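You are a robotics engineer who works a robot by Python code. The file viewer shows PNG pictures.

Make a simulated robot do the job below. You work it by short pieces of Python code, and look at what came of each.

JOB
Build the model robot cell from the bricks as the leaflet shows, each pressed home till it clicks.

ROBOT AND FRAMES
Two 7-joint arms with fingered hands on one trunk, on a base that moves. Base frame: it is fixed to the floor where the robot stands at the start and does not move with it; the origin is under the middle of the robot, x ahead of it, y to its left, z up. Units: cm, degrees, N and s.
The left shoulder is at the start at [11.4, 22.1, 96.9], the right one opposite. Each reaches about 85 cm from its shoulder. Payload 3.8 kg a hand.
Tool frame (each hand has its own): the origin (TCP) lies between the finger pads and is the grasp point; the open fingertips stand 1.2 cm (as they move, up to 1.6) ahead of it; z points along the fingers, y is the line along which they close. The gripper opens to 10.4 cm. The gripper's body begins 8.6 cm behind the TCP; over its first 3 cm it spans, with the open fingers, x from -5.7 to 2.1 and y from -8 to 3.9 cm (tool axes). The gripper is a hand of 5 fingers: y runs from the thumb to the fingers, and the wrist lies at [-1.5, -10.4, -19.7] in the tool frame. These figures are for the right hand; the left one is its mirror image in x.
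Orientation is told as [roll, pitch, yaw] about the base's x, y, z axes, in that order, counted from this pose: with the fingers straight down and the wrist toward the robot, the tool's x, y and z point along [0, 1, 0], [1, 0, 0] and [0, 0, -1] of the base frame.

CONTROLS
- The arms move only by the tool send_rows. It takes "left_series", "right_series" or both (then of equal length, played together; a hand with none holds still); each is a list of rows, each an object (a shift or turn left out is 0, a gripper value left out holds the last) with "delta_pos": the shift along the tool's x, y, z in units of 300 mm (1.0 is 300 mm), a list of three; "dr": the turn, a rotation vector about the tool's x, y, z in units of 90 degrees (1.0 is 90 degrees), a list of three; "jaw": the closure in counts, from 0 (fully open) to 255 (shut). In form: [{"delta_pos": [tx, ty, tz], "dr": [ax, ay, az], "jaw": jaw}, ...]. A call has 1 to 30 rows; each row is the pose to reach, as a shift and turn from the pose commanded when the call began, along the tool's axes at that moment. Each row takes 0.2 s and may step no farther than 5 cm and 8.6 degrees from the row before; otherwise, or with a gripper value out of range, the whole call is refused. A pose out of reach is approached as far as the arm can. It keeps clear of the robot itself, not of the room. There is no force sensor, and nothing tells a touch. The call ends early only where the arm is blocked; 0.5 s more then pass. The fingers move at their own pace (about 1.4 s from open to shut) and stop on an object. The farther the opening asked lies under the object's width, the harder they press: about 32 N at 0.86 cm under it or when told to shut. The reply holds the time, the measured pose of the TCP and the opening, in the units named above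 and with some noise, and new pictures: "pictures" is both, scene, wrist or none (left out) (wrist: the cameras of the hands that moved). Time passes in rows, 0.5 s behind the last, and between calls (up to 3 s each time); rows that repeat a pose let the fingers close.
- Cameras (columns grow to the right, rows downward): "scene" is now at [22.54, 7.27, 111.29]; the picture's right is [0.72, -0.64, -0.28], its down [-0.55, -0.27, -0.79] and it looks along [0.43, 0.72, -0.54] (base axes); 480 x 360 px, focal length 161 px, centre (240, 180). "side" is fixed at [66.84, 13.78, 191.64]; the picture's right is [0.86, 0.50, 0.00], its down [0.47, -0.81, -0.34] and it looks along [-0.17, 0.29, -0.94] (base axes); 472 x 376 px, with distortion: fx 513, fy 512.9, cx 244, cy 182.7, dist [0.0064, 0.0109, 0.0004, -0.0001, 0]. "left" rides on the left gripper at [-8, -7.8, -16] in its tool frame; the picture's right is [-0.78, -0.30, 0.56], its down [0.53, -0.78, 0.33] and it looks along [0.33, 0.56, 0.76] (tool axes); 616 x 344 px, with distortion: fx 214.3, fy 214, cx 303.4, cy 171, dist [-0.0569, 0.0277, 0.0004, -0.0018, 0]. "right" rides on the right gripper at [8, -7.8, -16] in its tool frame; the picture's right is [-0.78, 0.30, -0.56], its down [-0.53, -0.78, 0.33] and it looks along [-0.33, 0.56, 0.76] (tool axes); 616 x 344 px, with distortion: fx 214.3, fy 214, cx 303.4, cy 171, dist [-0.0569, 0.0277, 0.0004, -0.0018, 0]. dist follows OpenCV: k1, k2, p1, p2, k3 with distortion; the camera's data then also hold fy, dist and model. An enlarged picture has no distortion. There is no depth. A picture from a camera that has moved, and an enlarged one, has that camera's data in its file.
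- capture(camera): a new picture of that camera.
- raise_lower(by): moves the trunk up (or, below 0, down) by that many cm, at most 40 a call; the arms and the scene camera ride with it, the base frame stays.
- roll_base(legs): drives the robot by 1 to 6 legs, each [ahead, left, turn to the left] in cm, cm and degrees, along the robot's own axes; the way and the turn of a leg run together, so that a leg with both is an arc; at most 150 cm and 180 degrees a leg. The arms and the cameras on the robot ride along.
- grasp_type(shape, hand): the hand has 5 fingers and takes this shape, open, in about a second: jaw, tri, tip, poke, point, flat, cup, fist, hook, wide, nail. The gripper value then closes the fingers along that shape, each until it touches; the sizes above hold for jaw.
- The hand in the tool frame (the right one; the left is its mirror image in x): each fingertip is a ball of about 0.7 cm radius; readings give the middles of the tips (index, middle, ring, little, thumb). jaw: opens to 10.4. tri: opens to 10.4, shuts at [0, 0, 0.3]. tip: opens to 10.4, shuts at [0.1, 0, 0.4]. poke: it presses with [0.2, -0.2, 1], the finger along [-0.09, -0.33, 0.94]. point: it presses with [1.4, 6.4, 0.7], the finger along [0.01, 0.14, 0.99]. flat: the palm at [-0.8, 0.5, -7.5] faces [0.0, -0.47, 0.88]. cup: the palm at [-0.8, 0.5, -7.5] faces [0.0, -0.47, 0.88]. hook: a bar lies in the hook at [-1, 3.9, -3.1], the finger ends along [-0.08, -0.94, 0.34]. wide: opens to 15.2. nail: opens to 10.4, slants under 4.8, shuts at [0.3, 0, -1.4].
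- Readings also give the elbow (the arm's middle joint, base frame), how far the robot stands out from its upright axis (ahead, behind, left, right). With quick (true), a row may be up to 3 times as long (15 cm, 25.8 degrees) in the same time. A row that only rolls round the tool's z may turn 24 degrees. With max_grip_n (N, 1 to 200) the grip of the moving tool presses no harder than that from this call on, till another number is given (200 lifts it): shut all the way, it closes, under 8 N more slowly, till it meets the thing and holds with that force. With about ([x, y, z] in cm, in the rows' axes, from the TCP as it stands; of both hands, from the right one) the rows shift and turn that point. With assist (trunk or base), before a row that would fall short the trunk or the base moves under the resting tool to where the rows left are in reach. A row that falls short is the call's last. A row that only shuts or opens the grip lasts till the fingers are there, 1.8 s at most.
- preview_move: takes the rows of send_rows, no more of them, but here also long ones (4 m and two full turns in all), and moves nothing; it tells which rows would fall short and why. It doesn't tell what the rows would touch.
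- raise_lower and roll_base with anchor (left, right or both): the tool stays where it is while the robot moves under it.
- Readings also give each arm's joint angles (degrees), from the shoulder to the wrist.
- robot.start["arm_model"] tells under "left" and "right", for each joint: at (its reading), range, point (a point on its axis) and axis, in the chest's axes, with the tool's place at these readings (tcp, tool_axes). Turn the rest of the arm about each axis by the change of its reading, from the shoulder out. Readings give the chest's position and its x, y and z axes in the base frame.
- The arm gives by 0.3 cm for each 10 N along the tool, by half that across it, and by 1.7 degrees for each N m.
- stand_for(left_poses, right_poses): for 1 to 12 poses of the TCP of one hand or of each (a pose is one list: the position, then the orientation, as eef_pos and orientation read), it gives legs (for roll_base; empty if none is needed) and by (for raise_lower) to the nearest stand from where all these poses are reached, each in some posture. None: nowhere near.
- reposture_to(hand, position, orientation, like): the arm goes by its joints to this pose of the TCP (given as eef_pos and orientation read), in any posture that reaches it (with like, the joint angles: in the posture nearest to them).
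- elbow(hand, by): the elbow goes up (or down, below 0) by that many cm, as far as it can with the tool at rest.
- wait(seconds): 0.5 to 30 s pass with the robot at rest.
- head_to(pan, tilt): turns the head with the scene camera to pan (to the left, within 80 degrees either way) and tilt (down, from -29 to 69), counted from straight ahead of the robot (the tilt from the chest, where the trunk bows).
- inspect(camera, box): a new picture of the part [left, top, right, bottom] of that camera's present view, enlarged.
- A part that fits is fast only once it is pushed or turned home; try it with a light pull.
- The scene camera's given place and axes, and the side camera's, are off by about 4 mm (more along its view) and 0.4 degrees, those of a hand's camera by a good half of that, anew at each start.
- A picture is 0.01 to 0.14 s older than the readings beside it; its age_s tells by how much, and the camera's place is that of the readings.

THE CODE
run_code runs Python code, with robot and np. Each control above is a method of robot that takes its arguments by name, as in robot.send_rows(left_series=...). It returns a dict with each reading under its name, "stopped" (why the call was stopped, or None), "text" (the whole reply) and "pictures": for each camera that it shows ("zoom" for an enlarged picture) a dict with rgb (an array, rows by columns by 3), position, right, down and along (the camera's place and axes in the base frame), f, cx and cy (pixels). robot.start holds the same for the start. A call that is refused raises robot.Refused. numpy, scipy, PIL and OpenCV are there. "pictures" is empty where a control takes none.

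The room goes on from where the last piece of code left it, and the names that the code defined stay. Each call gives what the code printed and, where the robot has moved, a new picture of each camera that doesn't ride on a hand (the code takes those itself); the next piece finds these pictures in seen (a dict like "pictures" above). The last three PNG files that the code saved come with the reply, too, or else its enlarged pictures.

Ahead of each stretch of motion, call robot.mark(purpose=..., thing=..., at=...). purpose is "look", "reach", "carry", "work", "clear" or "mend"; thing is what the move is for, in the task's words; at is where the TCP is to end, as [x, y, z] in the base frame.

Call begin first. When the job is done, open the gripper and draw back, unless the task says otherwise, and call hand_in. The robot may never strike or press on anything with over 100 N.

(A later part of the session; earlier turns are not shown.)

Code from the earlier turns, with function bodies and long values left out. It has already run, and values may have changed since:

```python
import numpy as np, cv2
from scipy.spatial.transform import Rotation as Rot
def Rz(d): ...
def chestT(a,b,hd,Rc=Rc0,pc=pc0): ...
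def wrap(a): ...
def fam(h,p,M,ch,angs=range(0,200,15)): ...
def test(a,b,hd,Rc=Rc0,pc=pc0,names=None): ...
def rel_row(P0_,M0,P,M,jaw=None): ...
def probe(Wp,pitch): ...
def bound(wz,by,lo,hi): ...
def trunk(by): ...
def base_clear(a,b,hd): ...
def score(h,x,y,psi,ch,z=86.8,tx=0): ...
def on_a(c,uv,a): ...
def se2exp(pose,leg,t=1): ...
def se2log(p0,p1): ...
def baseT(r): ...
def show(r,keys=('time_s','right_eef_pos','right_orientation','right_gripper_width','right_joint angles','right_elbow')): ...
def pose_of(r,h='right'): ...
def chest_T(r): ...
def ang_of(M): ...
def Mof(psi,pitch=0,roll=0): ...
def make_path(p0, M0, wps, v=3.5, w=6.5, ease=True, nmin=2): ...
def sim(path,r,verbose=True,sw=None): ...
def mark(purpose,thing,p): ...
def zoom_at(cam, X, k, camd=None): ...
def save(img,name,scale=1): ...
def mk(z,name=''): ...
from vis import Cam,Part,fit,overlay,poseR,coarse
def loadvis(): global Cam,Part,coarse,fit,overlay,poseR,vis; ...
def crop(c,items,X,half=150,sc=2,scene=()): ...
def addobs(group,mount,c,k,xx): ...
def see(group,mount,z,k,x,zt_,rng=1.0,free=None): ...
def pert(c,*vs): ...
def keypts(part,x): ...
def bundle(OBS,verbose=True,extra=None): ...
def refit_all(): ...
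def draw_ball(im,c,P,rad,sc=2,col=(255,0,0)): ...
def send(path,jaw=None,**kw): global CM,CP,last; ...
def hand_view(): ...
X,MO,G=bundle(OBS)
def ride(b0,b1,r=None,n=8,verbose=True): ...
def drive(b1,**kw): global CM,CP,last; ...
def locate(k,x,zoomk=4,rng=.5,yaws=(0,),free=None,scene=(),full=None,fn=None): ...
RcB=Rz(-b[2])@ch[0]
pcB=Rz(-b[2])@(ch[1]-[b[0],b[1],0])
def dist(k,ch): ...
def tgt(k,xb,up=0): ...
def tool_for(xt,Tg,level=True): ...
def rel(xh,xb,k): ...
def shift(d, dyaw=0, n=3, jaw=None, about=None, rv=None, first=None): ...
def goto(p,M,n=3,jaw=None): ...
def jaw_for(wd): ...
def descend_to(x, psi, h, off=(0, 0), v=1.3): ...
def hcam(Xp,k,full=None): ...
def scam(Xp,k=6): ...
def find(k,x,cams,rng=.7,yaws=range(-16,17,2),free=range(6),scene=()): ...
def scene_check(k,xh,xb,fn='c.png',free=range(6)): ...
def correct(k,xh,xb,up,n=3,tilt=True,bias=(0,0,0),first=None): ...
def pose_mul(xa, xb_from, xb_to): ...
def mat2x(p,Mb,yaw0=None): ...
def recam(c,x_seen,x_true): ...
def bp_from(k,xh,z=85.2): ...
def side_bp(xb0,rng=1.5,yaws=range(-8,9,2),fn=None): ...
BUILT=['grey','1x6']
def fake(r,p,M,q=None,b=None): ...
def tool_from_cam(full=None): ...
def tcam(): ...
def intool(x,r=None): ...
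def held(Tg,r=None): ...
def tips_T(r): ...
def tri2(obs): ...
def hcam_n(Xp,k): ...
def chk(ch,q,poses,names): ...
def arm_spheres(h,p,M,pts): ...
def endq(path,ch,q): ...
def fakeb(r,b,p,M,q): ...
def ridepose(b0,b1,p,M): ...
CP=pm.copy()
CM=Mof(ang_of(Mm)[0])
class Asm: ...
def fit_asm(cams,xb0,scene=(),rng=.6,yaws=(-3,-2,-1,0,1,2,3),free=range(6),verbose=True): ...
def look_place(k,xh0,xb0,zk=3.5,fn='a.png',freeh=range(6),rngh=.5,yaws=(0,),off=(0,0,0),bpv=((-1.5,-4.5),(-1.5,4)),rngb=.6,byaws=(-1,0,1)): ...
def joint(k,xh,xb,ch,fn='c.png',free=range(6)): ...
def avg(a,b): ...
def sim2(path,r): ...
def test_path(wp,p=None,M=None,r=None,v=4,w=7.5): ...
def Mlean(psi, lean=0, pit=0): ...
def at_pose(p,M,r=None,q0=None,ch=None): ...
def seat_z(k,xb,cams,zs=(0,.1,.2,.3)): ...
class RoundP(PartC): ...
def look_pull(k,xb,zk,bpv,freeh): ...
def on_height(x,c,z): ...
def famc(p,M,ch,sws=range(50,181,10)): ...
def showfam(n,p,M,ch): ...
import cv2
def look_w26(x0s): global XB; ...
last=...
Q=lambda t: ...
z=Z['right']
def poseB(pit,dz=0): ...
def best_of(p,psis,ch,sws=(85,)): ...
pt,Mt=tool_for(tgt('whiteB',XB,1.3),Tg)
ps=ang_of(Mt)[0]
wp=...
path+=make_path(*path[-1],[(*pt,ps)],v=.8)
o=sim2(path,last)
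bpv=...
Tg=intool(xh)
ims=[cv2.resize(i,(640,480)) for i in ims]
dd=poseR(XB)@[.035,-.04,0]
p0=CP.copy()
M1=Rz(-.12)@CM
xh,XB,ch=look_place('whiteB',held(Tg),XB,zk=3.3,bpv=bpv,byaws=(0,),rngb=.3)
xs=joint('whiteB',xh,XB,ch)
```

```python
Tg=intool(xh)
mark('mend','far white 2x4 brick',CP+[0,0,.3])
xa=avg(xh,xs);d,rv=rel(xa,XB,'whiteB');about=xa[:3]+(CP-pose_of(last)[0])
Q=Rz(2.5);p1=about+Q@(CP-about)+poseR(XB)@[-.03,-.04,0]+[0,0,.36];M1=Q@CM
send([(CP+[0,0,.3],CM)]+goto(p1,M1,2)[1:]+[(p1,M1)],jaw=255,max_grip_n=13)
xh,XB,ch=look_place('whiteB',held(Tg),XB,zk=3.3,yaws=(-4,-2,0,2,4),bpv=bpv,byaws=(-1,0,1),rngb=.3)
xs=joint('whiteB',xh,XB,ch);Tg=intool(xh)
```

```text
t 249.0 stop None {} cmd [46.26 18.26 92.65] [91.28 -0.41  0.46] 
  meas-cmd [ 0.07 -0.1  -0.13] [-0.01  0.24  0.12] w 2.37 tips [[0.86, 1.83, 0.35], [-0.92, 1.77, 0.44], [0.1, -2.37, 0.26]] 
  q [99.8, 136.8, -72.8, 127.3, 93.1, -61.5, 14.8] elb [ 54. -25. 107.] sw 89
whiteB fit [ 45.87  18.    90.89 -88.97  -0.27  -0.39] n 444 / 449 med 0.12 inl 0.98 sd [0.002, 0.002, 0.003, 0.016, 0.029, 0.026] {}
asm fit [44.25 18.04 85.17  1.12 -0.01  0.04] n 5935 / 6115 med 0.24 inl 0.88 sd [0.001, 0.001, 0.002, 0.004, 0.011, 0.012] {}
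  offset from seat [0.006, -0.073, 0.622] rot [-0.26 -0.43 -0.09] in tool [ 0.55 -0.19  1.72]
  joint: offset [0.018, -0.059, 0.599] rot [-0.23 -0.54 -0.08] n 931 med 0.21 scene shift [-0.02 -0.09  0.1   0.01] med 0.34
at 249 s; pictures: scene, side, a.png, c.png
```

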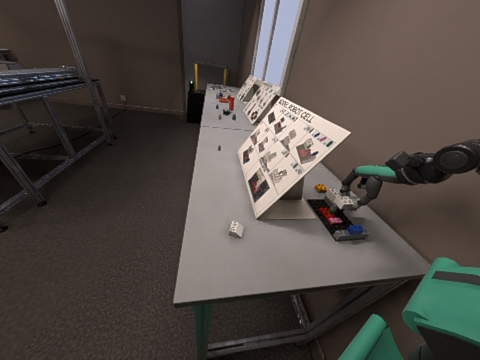

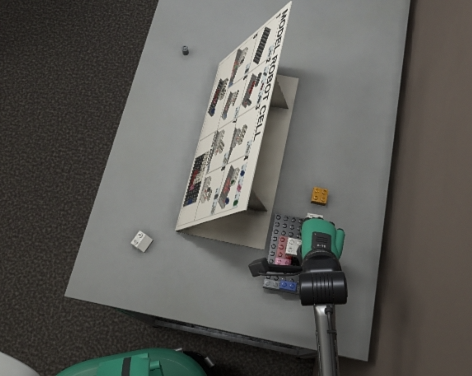

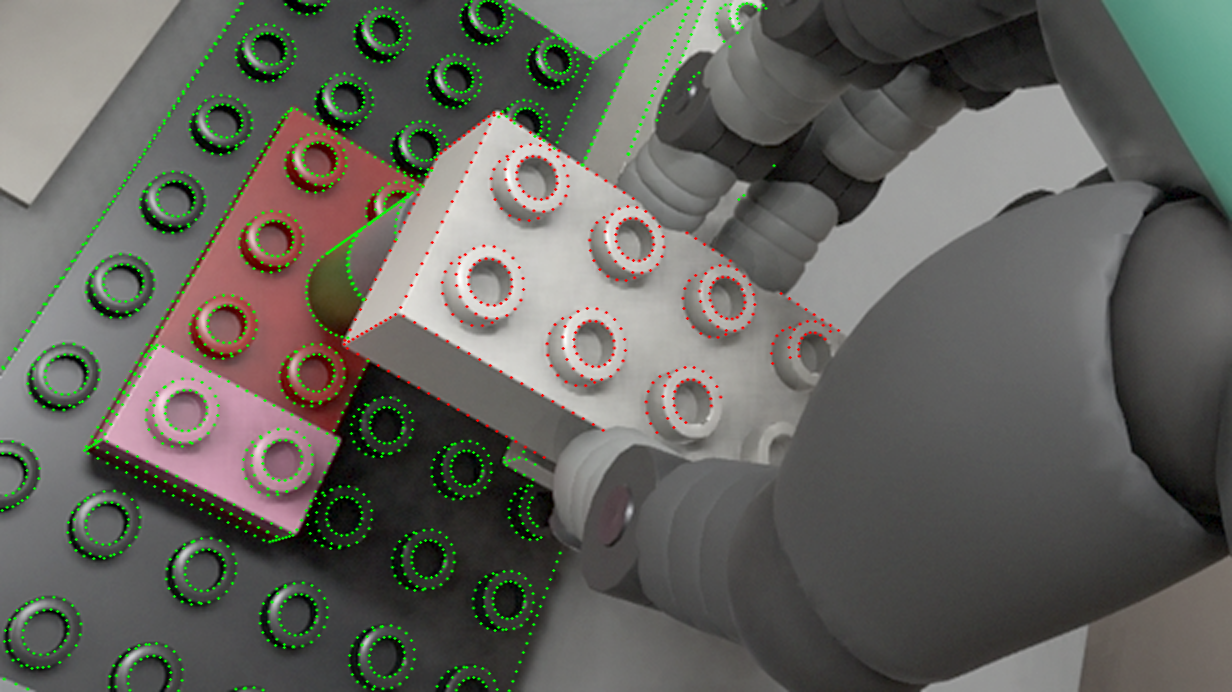

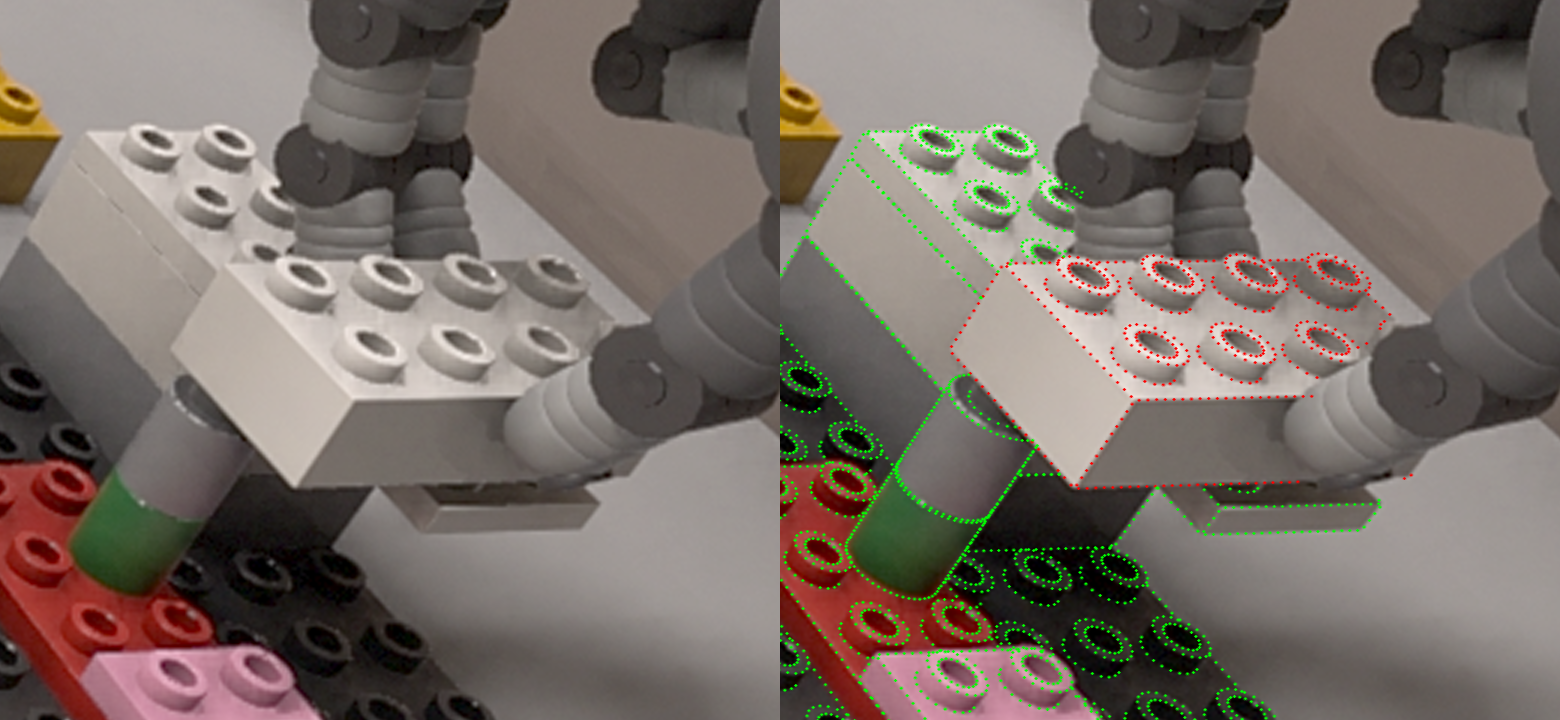

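```python
mark('carry','far white 2x4 brick',CP+[0,.04,-.3])
dd=poseR(XB)@[-.01,.045,0]
p0=CP.copy()
send([(p0+dd+[0,0,-.08],CM),(p0+dd+[0,0,-.25],CM),(p0+dd+[0,0,-.42],CM)])
xh,XB,ch=look_place('whiteB',held(Tg),XB,zk=3.3,yaws=(-2,0,2),bpv=bpv,byaws=(-1,0,1),rngb=.3)
xs=joint('whiteB',xh,XB,ch)
```

```text
t 249.9 stop None {} cmd [46.24 18.3  92.23] [91.28 -0.41  0.46] 
  meas-cmd [0.1  0.03 0.22] [0.09 0.24 0.12] w 2.37 tips [[0.89, 1.68, 0.44], [-0.92, 1.77, 0.44], [0.02, -2.39, 0.25]] 
  q [99.6, 136.8, -73.4, 127.4, 92.6, -60.8, 15.1] elb [ 54. -25. 107.] sw 90
whiteB fit [ 45.74  18.08  90.56 -88.34   0.37  -0.05] n 454 / 466 med 0.13 inl 0.98 sd [0.002, 0.002, 0.003, 0.018, 0.031, 0.028] {}
asm fit [44.13 18.06 85.1   1.43  0.06  0.1 ] n 5805 / 6058 med 0.24 inl 0.88 sd [0.001, 0.001, 0.002, 0.004, 0.011, 0.012] {}
  offset from seat [-0.001, -0.015, 0.359] rot [ 0.32 -0.15  0.23] in tool [ 0.54 -0.21  1.71]
  joint: offset [0.011, -0.001, 0.337] rot [ 0.35 -0.28  0.21] n 952 med 0.21 scene shift [ 0.06 -0.1   0.17  0.11] med 0.35
at 250 s; pictures: scene, side, a.png, c.png
```

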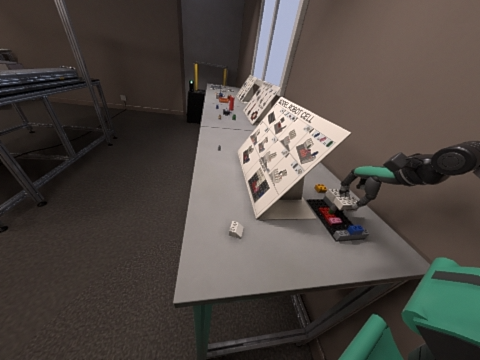

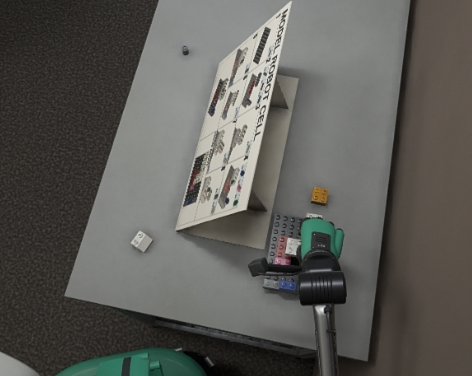

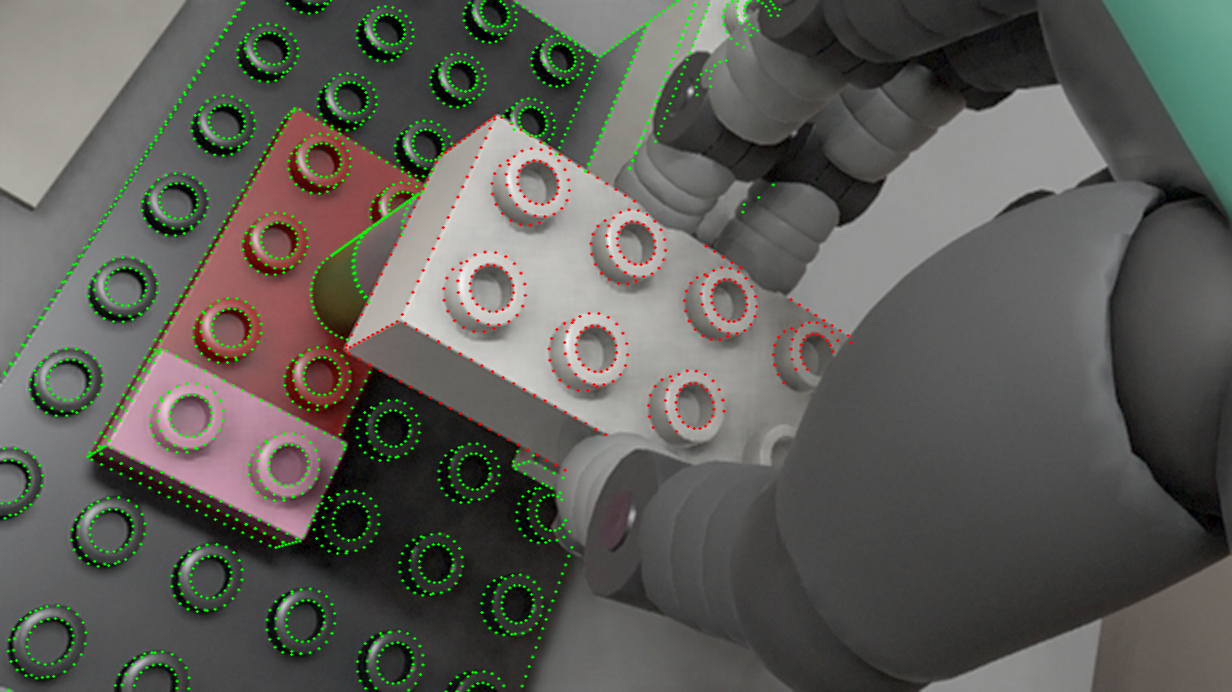

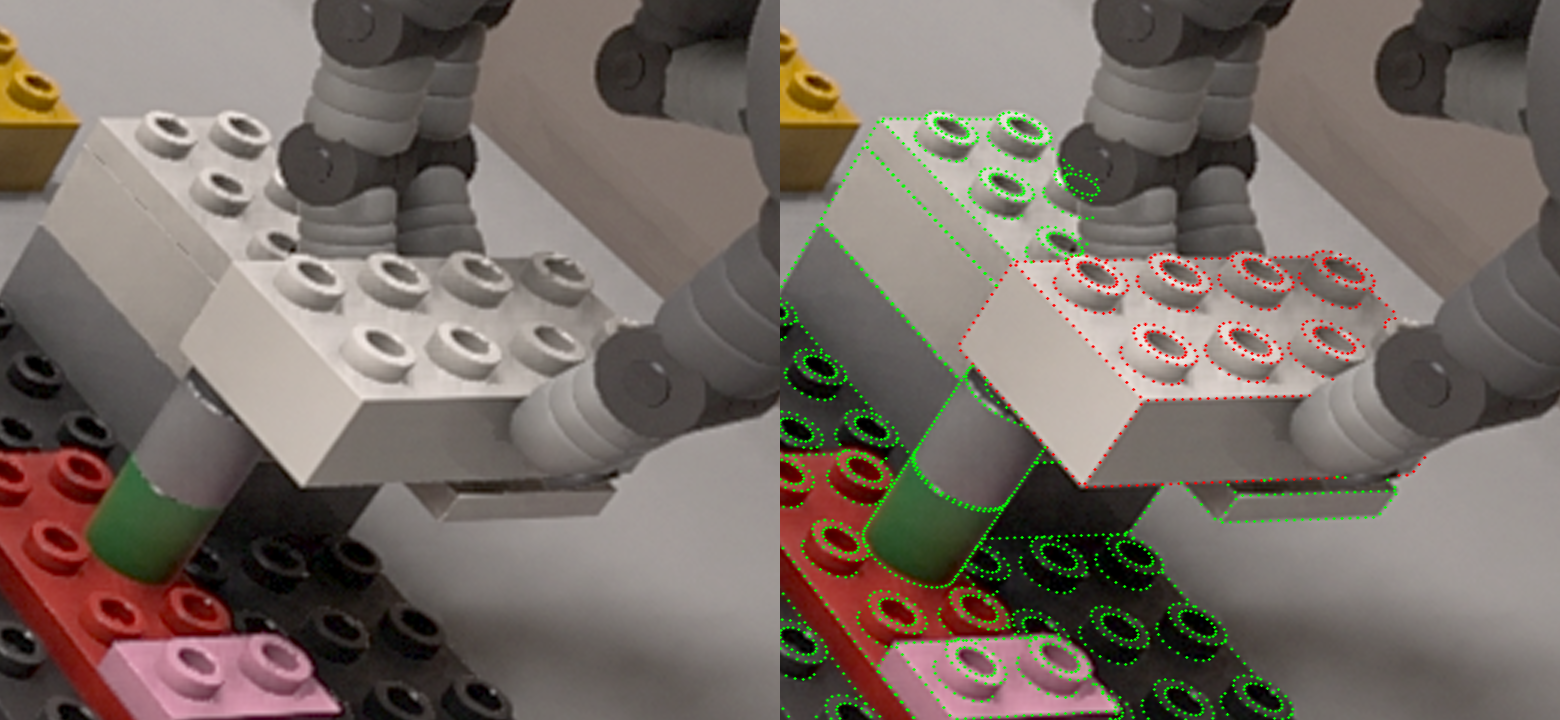

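```python
mark('work','far white 2x4 brick',CP+[0,0,-.35])
about=xh[:3]+(CP-pose_of(last)[0])+[0.5,0,0]
shift([0,-.02,-.4],n=2,rv=[-.4,0,0],about=about)
p0,M0=CP.copy(),CM.copy();about=about+[0,0,-.4]
Q=lambda t:Rot.from_rotvec(np.array([-.6,0,0])*t,degrees=True).as_matrix()
send([(about+Q(t)@(p0-about)+np.array([0,-.04,-.85])*t,Q(t)@M0) for t in (.2,.45,.75,1)],jaw=255,max_grip_n=26)
xh,XB,ch=look_place('whiteB',tgt('whiteB',XB,.08),XB,zk=3.3,yaws=(-1,0,1),bpv=bpv,byaws=(-1,0,1),rngb=.4)
xs=joint('whiteB',xh,XB,ch)
```

```text
t 250.5 stop None {} cmd [46.24 18.29 91.83] [91.28 -0.01  0.47] 
  meas-cmd [0.02 0.   0.39] [0.39 0.24 0.02] w 2.39 tips [[0.89, 1.68, 0.44], [-0.92, 1.77, 0.44], [0.02, -2.39, 0.25]] 
  q [100.4, 136.5, -73.8, 127.3, 92.2, -61.3, 15.1] elb [ 54. -24. 107.] sw 89
t 251.6 stop None {} cmd [46.24 18.27 90.98] [91.28  0.59  0.49] 
  meas-cmd [-0.11 -0.05  0.86] [ 0.69  0.23 -0.28] w 2.1 tips [[0.89, 1.68, 0.44], [-0.92, 1.71, 0.32], [-0.05, -2.23, 0.31]] 
  q [100.0, 136.3, -74.4, 127.1, 91.8, -60.9, 15.4] elb [ 54. -24. 107.] sw 90
whiteB fit [ 45.67  18.09  90.27 -88.27   0.12   0.12] n 439 / 451 med 0.13 inl 0.98 sd [0.002, 0.002, 0.003, 0.018, 0.032, 0.028] {}
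asm fit [44.07 18.06 85.16  1.52 -0.09  0.02] n 5655 / 5935 med 0.24 inl 0.88 sd [0.001, 0.001, 0.002, 0.004, 0.011, 0.012] {}
  offset from seat [-0.004, -0.018, 0.013] rot [0.21 0.1  0.22] in tool [ 0.54 -0.19  1.56]
  joint: offset [0.01, -0.001, -0.014] rot [ 0.28 -0.01  0.25] n 919 med 0.23 scene shift [ 0.08 -0.14  0.14 -0.11] med 0.35
at 252 s; pictures: scene, side, a.png, c.png
```

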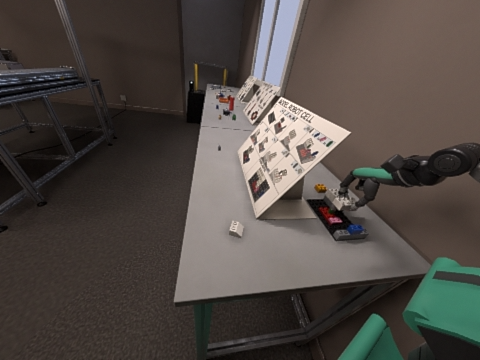

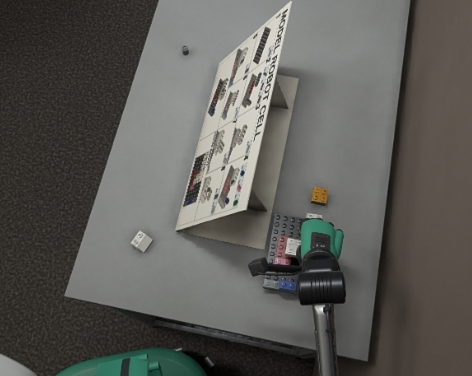

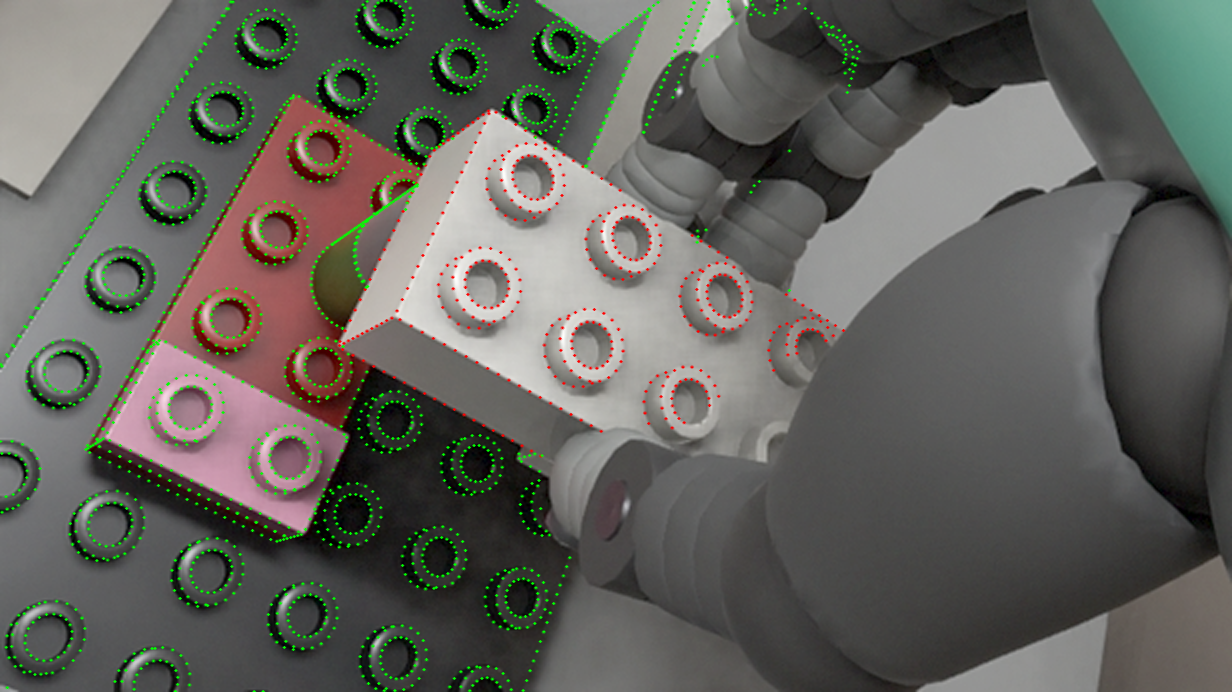

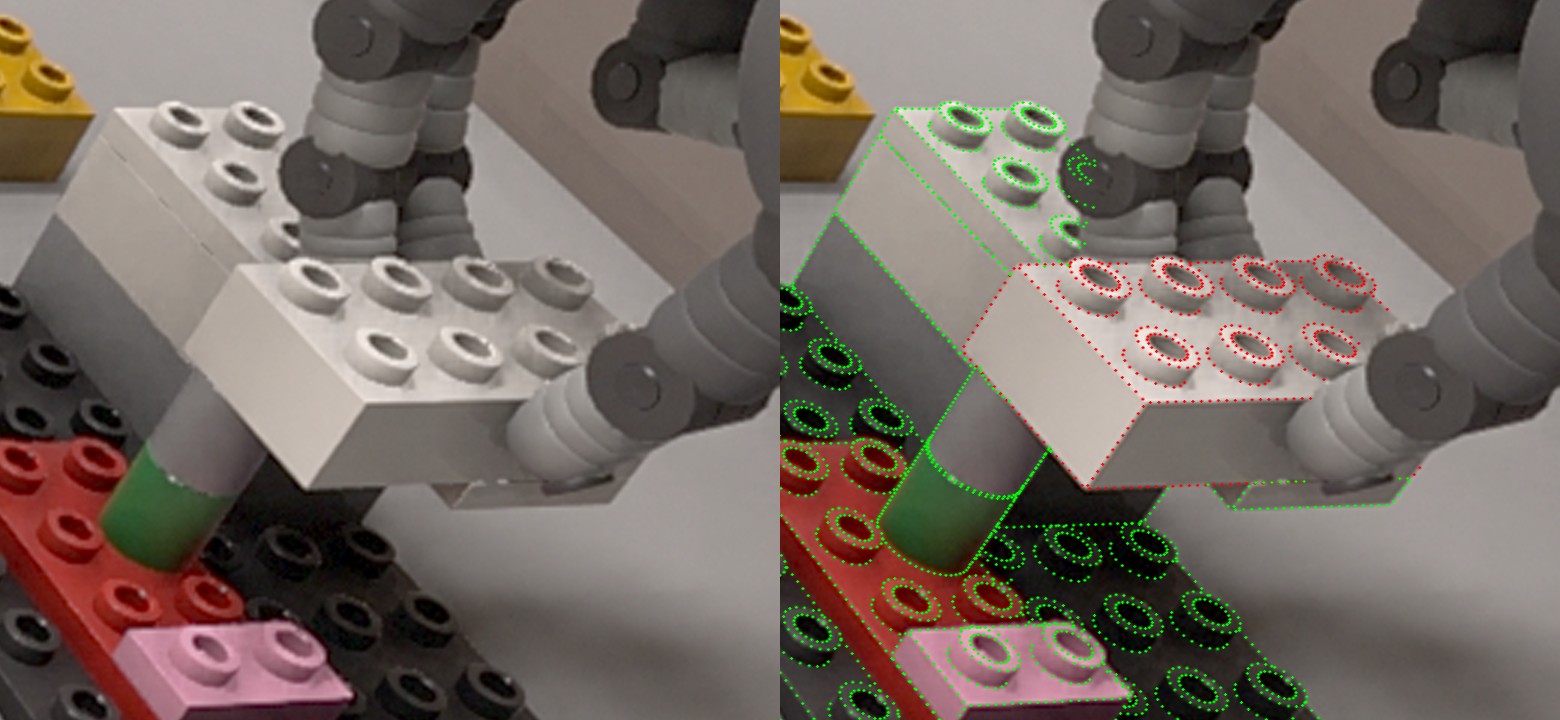

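```python
pm,Mm=pose_of(last)
mark('work','far white 2x4 brick',pm+[0,0,.3])
send([(CP+[0,0,-.25],CM),(CP+[0,0,-.25],CM)])
pe=np.array([CP[0],CP[1]+.03,pm[2]+.4]);Me=Mof(91.28,-.1,.49)
send(goto(pe,Me,4),jaw=255,max_grip_n=14)
XB2=look_pull('whiteB',XB,3.3,bpv,range(6))
cs_=scam(tgt('whiteB',XB2,-1)[:3]+[0,2,0],6);save(cs_.rgb,'b.png',3)
```

```text
t 252.2 stop None {} cmd [46.24 18.27 90.73] [91.28  0.59  0.49] 
  meas-cmd [-0.12 -0.05  1.07] [ 0.79  0.23 -0.28] w 2.16 tips [[0.89, 1.68, 0.44], [-0.92, 1.71, 0.32], [-0.05, -2.23, 0.31]] 
  q [100.0, 136.4, -74.5, 127.2, 91.8, -60.6, 15.4] elb [ 54. -24. 107.] sw 90
t 253.5 stop None {} cmd [46.24 18.3  92.24] [91.28 -0.1   0.49] 
  meas-cmd [ 0.23 -0.06 -0.03] [0.09 0.31 0.02] w 2.25 tips [[0.89, 1.73, 0.53], [-0.8, 1.85, 0.31], [-0.08, -2.34, 0.34]] 
  q [100.1, 136.7, -73.4, 127.2, 92.9, -61.5, 14.7] elb [ 54. -24. 107.] sw 89
plate [44.48 17.87 85.26  3.3   0.18 -1.83] med 0.25
whiteB height (fit from several starts) [(np.float64(0.16), 466, np.float64(0.016), [0.34, 0.08]), (np.float64(0.17), 467, np.float64(0.02), [0.4, 0.15])]
at 253 s; pictures: scene, side, a.png, b.png
```

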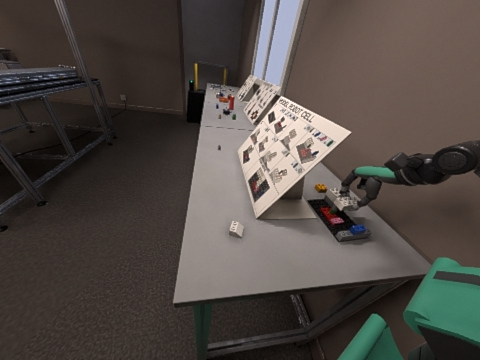

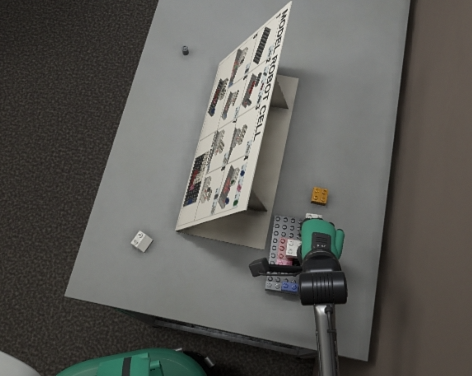

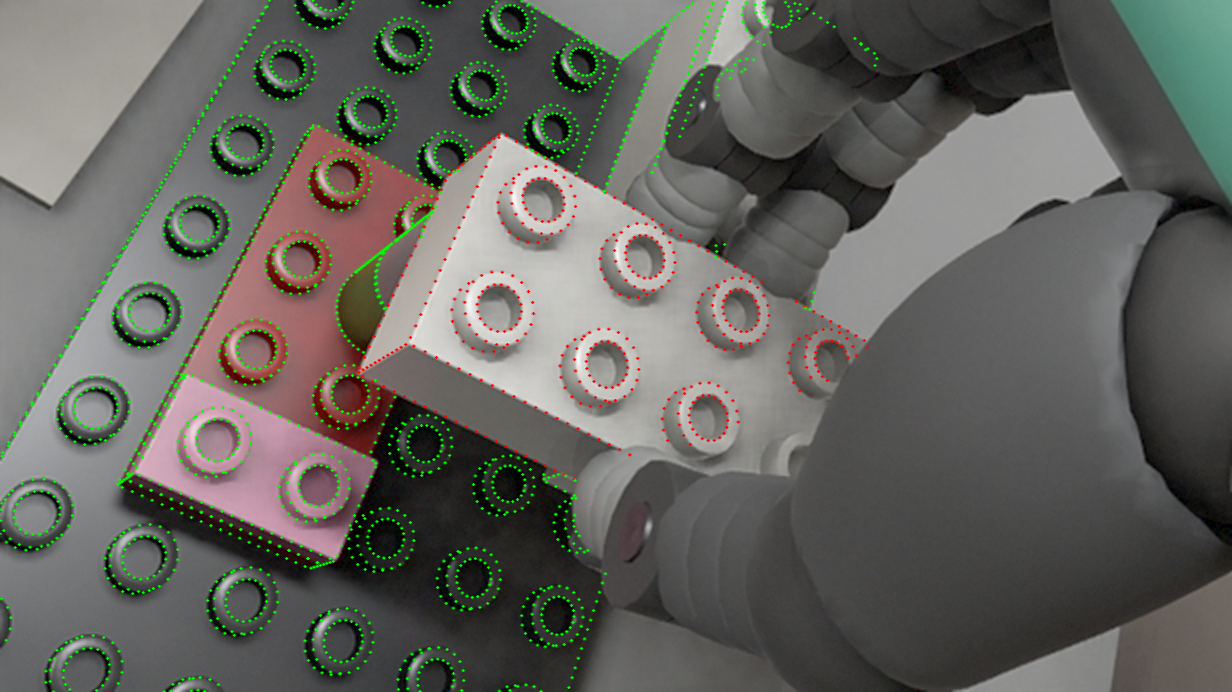

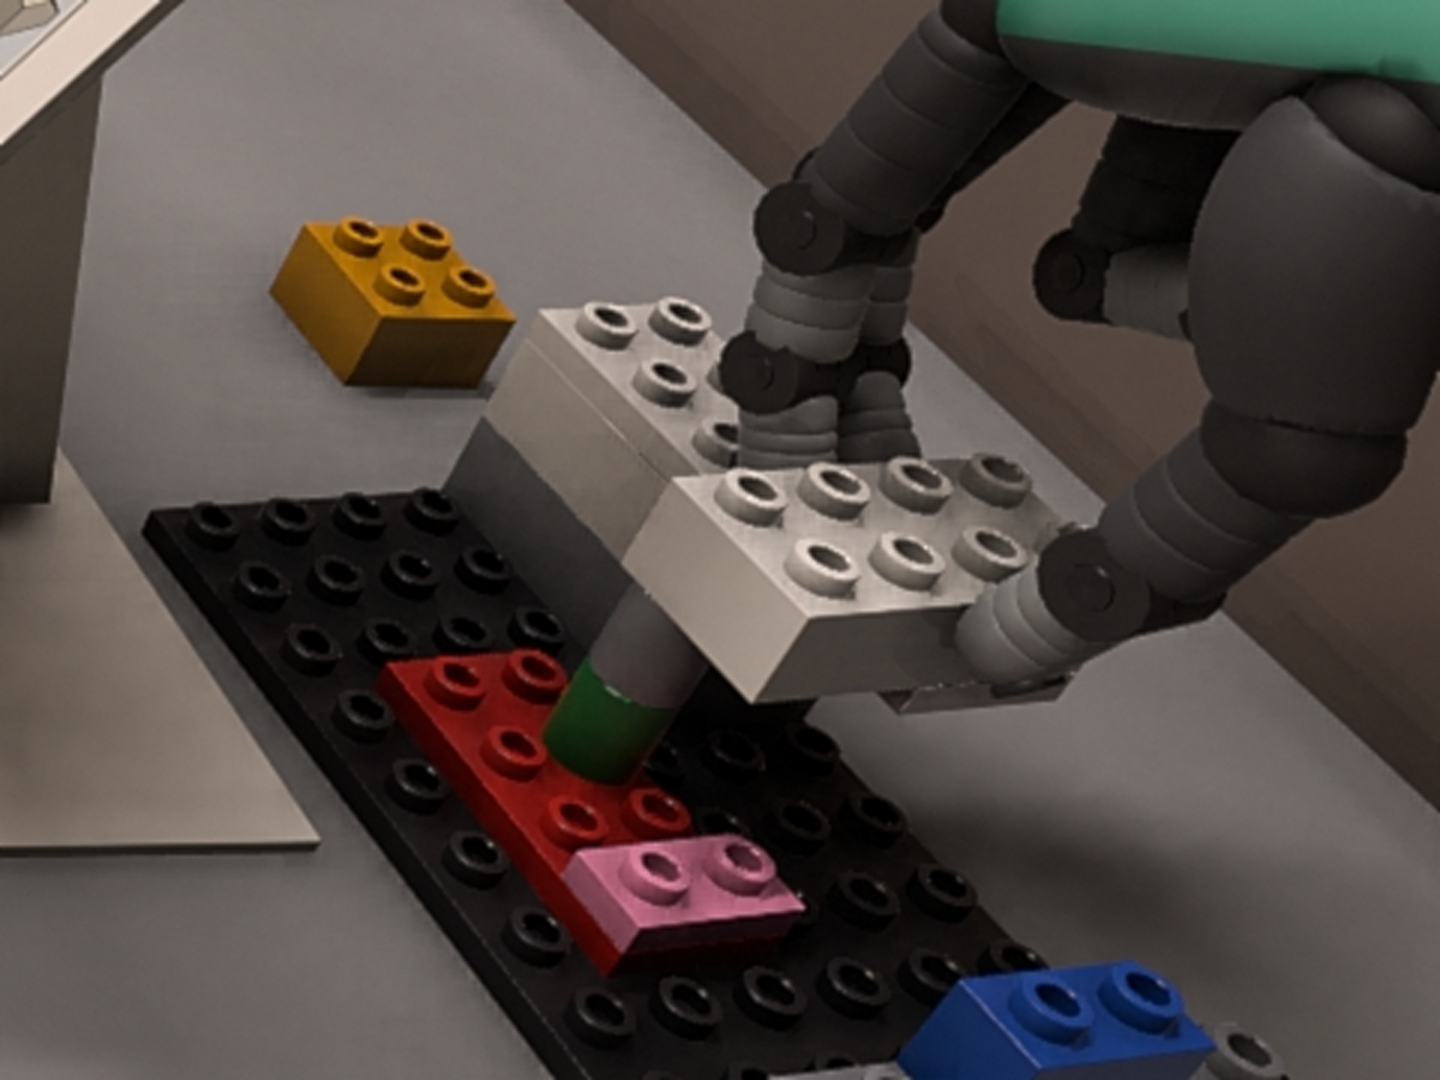

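```python
BUILT.append('whiteB');XB=np.r_[44.35,17.9,85.2,3.2,0,0]
xS=X['slope'];psS=xS[3]+90;tS=tgt('slope',XB);tR=tgt('greyRF',XB)
b0=baseT(last)
for st in [(-11,-40,112),(-12,-39,110),(-14,-38,112),(-14,-37,108)]:
    ch=chestT(*st,RcB,pcB);print(st,'base clear %.1f'%base_clear(*st))
    for n,(p,M) in {'pick':((13,14,86.5),Mof(psS)),'hover':((13,14,90.5),Mof(psS)),'place':(tS[:3]+[0,0,1.3],Mof(93)),'hover':(tS[:3]+[0,0,4],Mof(93))}.items():
        p=np.array(p);d=np.linalg.norm(p+M@z['wt']-ch[0]@z['S']-ch[1])
        print('   ',n,'d%.1f'%d,[(sw,round(mg),c.round(1).tolist(),qq.round(0).tolist()) for sw,mg,c,qq in famc(p,M,ch,(85,))])
Sm=np.array([-12,-39,110.])
pathA=make_path(CP+[0,0,-.2],CM,[(CP[0],CP[1],94.6,91.5),(44,15,96,94),(42,13.5,96,95)],v=2.4);print(len(pathA),sim2(pathA,last))
q1=endq(pathA,chest_T(last),last['right_joint angles']);f1=fake(last,*pathA[-1],q1)
print(ride(b0,Sm,f1))
for S4 in [(-24,-24,115),(-25,-23,112),(-27,-21.5,105),(-26,-22,110)]:
    leg=se2log(Sm,np.array(S4,float));print(S4,np.round(leg,1),[round(base_clear(*se2exp(Sm,leg,t)),1) for t in np.linspace(0,1,9)])
    ch=chestT(*S4,RcB,pcB);print('   ',best_of((10.72,61.33,86.9),(60,70,80),ch),best_of(tR[:3]+[0,0,1.65],(85,90),ch))
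```

```text
(-11, -40, 112) base clear 11.4
    pick d27.8 [(85, 6, [23.4, 15.9, 4.4], [118.0, 108.0, -96.0, 138.0, 57.0, -86.0, 73.0])]
    hover d54.9 [(85, 34, [9.1, 22.2, 7.7], [87.0, 113.0, -61.0, 67.0, 108.0, -70.0, -26.0])]
    place d54.4 [(85, 34, [9.1, 21.2, 7.4], [93.0, 113.0, -69.0, 69.0, 107.0, -67.0, -26.0])]
(-12, -39, 110) base clear 10.8
    pick d27.5 [(85, 5, [23.7, 15.9, 4.4], [119.0, 107.0, -96.0, 139.0, 57.0, -85.0, 72.0])]
    hover d55.0 [(85, 35, [9.1, 21.9, 7.7], [85.0, 112.0, -60.0, 67.0, 109.0, -70.0, -27.0])]
    place d54.5 [(85, 35, [9.1, 21.2, 7.4], [92.0, 112.0, -68.0, 69.0, 107.0, -67.0, -27.0])]
(-14, -38, 112) base clear 10.0
    pick d26.5 [(85, 3, [25.9, 16.1, 4.4], [114.0, 116.0, -92.0, 141.0, 58.0, -82.0, 68.0])]
    hover d56.3 [(85, 33, [9.1, 20.7, 7.7], [87.0, 114.0, -61.0, 62.0, 111.0, -71.0, -32.0])]
    place d55.7 [(85, 33, [9.1, 20.7, 7.4], [93.0, 114.0, -69.0, 64.0, 109.0, -69.0, -32.0])]
(-14, -37, 108) base clear 9.4
    pick d26.4 [(85, 3, [24.9, 16.0, 4.4], [117.0, 110.0, -95.0, 141.0, 58.0, -83.0, 70.0])]
    hover d55.5 [(85, 36, [9.1, 20.9, 7.7], [84.0, 111.0, -59.0, 65.0, 110.0, -71.0, -30.0])]
    place d55.0 [(85, 36, [9.1, 20.9, 7.4], [92.0, 111.0, -67.0, 67.0, 109.0, -68.0, -30.0])]
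6 (array([ 4.5, 16.6,  6.4]), array([100., 136., -72., 127.,  93., -69.,  14.]), array([103., 142., -65., 137.,  99., -63.,  16.]), np.float64(0.01))
[  8.9 -31.9 112.6] [42.  13.5 96. ] 95.0 [ 5.8 16.6  8.   3.2]
[  6.3 -32.8 112.3] [39.7 12.4 96. ] 95.0 [ 8.3 17.3  6.6  4.2]
[  3.7 -33.8 112. ] [37.3 11.3 96. ] 94.0 [10.9 18.   5.6  5.2]
[  1.1 -34.7 111.6] [35.  10.2 96. ] 94.0 [13.5 18.6  4.2  6.1]
[ -1.5 -35.6 111.3] [32.6  9.1 96. ] 94.0 [16.1 19.3  3.2  7.1]
[ -4.1 -36.5 111. ] [30.3  8.  96. ] 93.0 [18.7 20.   3.2  8. ]
[ -6.7 -37.3 110.6] [27.9  6.9 96. ] 93.0 [21.3 20.7  4.4  8.9]
[ -9.4 -38.2 110.3] [25.5  5.9 96. ] 93.0 [23.9 21.4  6.1  9.9]
[-12. -39. 110.] [23.1  4.9 96. ] 92.0 [26.5 22.1  8.  10.8]
([0.9747622641978315, 22.035024234008333, -2.6000000000000085], array([ 5.77, 16.63,  3.17,  3.18]))
(-24, -24, 115) [18.5  5.3  5. ] [np.float64(10.8), np.float64(9.0), np.float64(7.7), np.float64(6.5), np.float64(5.2), np.float64(3.9), np.float64(2.5), np.float64(2.6), np.float64(3.1)]
    (np.float64(4.508914244674429), 70, np.float64(60.04554287766278), np.float64(39.861466168037936), np.float64(5.211901142872874)) (np.float64(4.507175848700626), 90, np.float64(55.70561735570175), np.float64(13.52152754610188), np.float64(5.066661155966861))
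(-25, -23, 112) [19.6  6.4  2. ] [np.float64(10.8), np.float64(9.0), np.float64(7.7), np.float64(6.5), np.float64(5.2), np.float64(3.9), np.float64(2.6), np.float64(2.5), np.float64(3.1)]
    (np.float64(4.689776170678584), 70, np.float64(59.955111914660705), np.float64(40.481255507539316), np.float64(5.211901142872874)) (np.float64(5.066661155966861), 90, np.float64(55.78302836587117), np.float64(16.497801158669972), np.float64(5.066661155966861))
(-27, -21.5, 105) [21.2  9.  -5. ] [np.float64(10.8), np.float64(9.1), np.float64(7.8), np.float64(6.7), np.float64(5.6), np.float64(4.5), np.float64(3.5), np.float64(2.5), np.float64(3.1)]
    (np.float64(3.263001592561551), 70, np.float64(60.66849920371922), np.float64(35.207554669824475), np.float64(5.211901142872874)) (np.float64(5.066661155966861), 90, np.float64(56.09465061222903), np.float64(24.74136937019898), np.float64(5.066661155966861))
(-26, -22, 110) [20.8  7.3  0. ] [np.float64(10.8), np.float64(9.0), np.float64(7.6), np.float64(6.4), np.float64(5.1), np.float64(3.9), np.float64(2.6), np.float64(2.6), np.float64(3.3)]
    (np.float64(5.200242828577785), 70, np.float64(59.699878585711105), np.float64(42.16985587508543), np.float64(5.211901142872874)) (np.float64(5.066661155966861), 90, np.float64(56.09596889517957), np.float64(18.6477709724673), np.float64(5.066661155966861))
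at 253 s; pictures: none, as the robot has not moved
```

```python
Sm=np.array([-12,-41.5,110.])
mark('clear','far white 2x4 brick',CP+[0,0,3.5])
p1=CP+[0,0,-.2]
send([(p1,CM),(p1,CM)],jaw=[255,jaw_for(4.6)])
pathA=make_path(CP,CM,[(CP[0],CP[1],94.6,91.5),(44.6,16,96,93),(42.6,14,96,94)],v=2.4);o=sim2(pathA,last);print(len(pathA),o)
q1=endq(pathA,chest_T(last),last['right_joint angles']);f1=fake(last,*pathA[-1],q1)
leg,w=ride(baseT(last),Sm,f1,verbose=False);print(leg,w)
if min(o[0].min(),w.min())>2.8:
    send(pathA)
    cs_=scam(XB[:3]+[0,0,3],6);xb2,info=fit_asm([cs_],XB,rng=.6,yaws=(-2,-1,0,1,2),free=(0,1,2,3));save(overlay(cs_,[(Asm(BUILT),xb2)]),'b.png')
    c_=[hcam(XB[:3]+[dx,dy,dz],3.5) for dx,dy,dz in ((-2,-4,1),(-2,4,1),(1.5,0,6))]
    XB,info=fit_asm(c_,np.r_[xb2[:2],85.2,xb2[3],0,0],rng=.5,yaws=(-1,0,1))
    for k in ('whiteB','w26'):x=seat_z(k,XB,c_,zs=(0,))
    save(overlay(c_[2],[(Asm(BUILT),XB)]),'a.png')
    mark('reach','white slope brick',(13,14,86.5))
    r=drive(Sm)
```

```text
t 255.2 stop None {} cmd [46.24 18.3  92.04] [91.28 -0.1   0.49] 
  meas-cmd [ 0.1  -0.21  0.05] [0.09 0.31 0.02] w 4.3 tips [[0.9, 3.1, 0.45], [-0.8, 2.92, 0.38], [-0.02, -3.03, 0.29]] 
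  q [100.0, 136.8, -73.8, 127.3, 92.6, -61.1, 14.7] elb [ 54. -24. 107.] sw 89
6 (array([ 4.5, 16.6,  6.4]), array([100., 135., -72., 126.,  93., -69.,  15.]), array([103., 142., -65., 136.,  99., -63.,  16.]), np.float64(0.02))
[-1.3611074548658144, 22.935580362424766, -2.6000000000000085] [ 5.63 16.64  4.15  3.17]
t 256.9 stop None {} cmd [42.6 14.  96. ] [94.  0.  0.] 
  meas-cmd [ 0.18 -0.2   0.23] [0.1  0.01 0.2 ] w 4.28 tips [[0.9, 3.1, 0.45], [-0.8, 2.92, 0.38], [-0.02, -3.03, 0.29]] 
  q [106.3, 140.7, -65.9, 135.4, 98.0, -71.6, 15.7] elb [ 53. -26. 105.] sw 82
asm fit [44.26 17.78 85.27  2.96  0.    0.  ] n 4162 / 4269 med 0.33 inl 0.86 sd [0.007, 0.005, 0.006, 0.013] {}
asm fit [44.16 17.81 85.21  2.93 -0.02  0.11] n 7883 / 8529 med 0.22 inl 0.91 sd [0.001, 0.001, 0.002, 0.004, 0.007, 0.008] {}
whiteB height (fit from several starts) [(np.float64(0.21), 1133, np.float64(0.021), [0.35, -0.12])]
w26 height (fit from several starts) [(np.float64(0.17), 271, np.float64(0.008), [0.1, -1.08])]
base [-11.92 -40.85 110.1 ] None None tcp [23.81  2.89 96.08] [92.  0.  0.] t 259.2
at 259 s; pictures: scene, side, b.png, a.png
```

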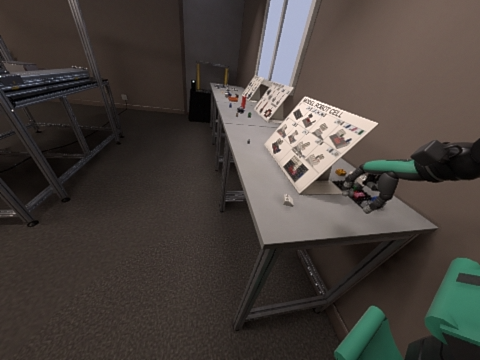

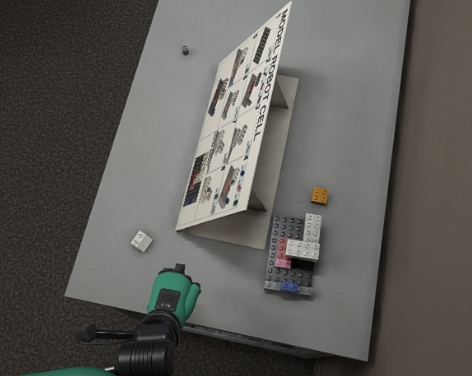

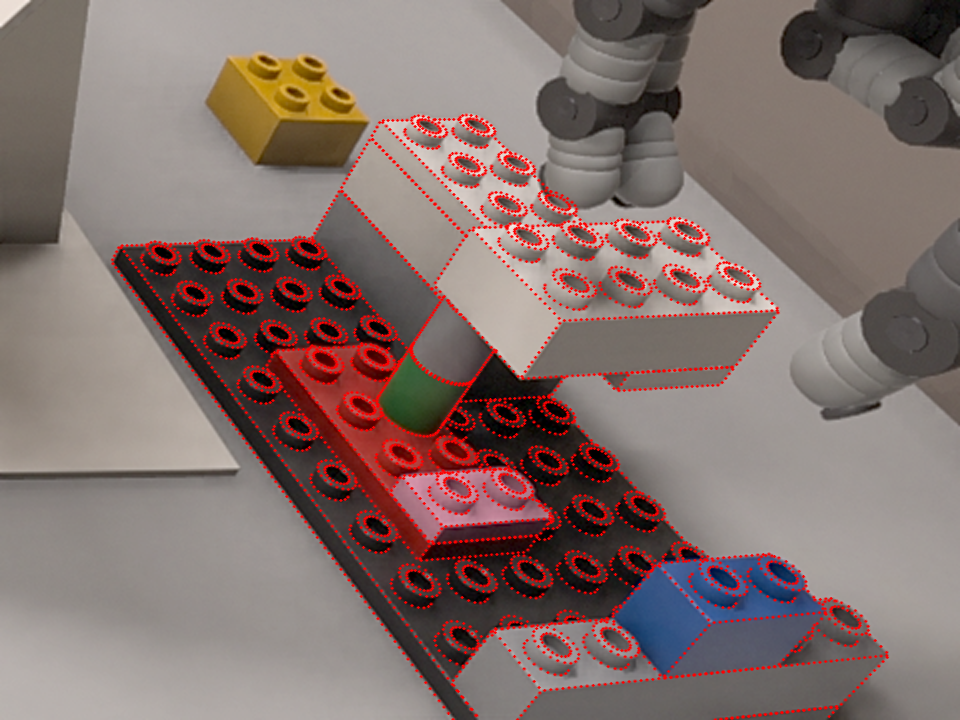

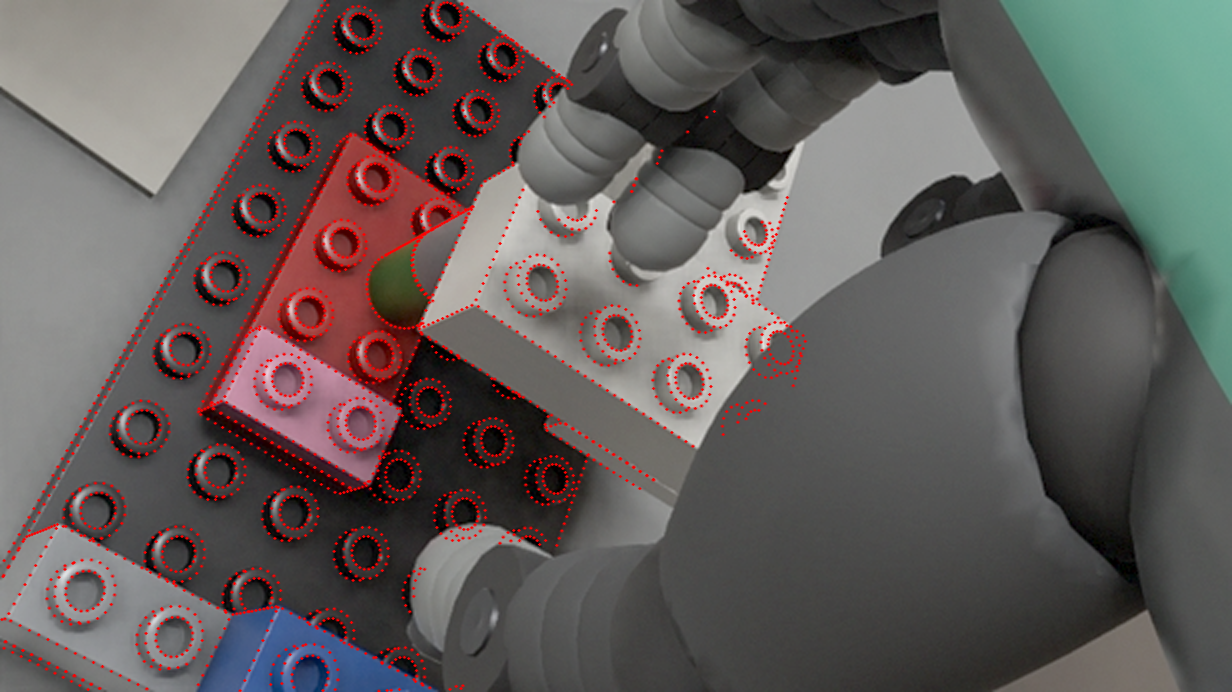

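```python
XB=np.r_[44.2,17.8,85.2,2.93,0,0]
M=Mof(psS);pS=xS[:3]-M@[-.3,0,1.35]+[0,0,3.9];print(pS)
path=make_path(CP,CM,[(17.5,9.5,94,82),(pS[0]+.4,pS[1]-.4,pS[2]+.8,psS+1),(*pS,psS)],v=3.2);o=sim2(path,last);print(len(path),o)
if o[0].min()>2.3 and o[3]<.1 and o[2][3]<142:
    send(path,jaw=jaw_for(4.8),max_grip_n=200)
    xS1,c=locate('slope',xS,zoomk=4.5,rng=.8,yaws=(-4,-2,0,2,4),fn='a.png')
    print(xS1,intool(xS1)[0])
    save(zoom_at('scene',xS[:3]+[0,0,2],6)['rgb'],'b.png',2)
```

```text
[12.92 14.13 90.47]
7 (array([23.6, 20.1,  6. ]), array([ 86., 104., -66., 133.,  65., -83.,  20.]), array([104., 138., -60., 136.,  95., -70.,  72.]), np.float64(0.01))
t 261.0 stop None {} cmd [12.92 14.13 90.47] [69.47  0.    0.  ] 
  meas-cmd [0.06 0.03 0.03] [-0.06  0.13 -0.17] w 4.4 tips [[0.9, 3.1, 0.45], [-0.77, 3.05, 0.45], [-0.01, -3.11, 0.31]] 
  q [86.1, 103.9, -60.6, 133.2, 65.4, -82.6, 72.8] elb [ 34. -19. 107.] sw 91
slope fit [ 13.29  14.05  85.25 -20.57   0.     0.  ] n 252 / 257 med 0.20 inl 0.98 sd [0.006, 0.003, 0.012, 0.048] {}
[ 13.29  14.05  85.25 -20.57   0.     0.  ] [-0.23  0.02  5.23]
at 261 s; pictures: scene, side, a.png, b.png
```

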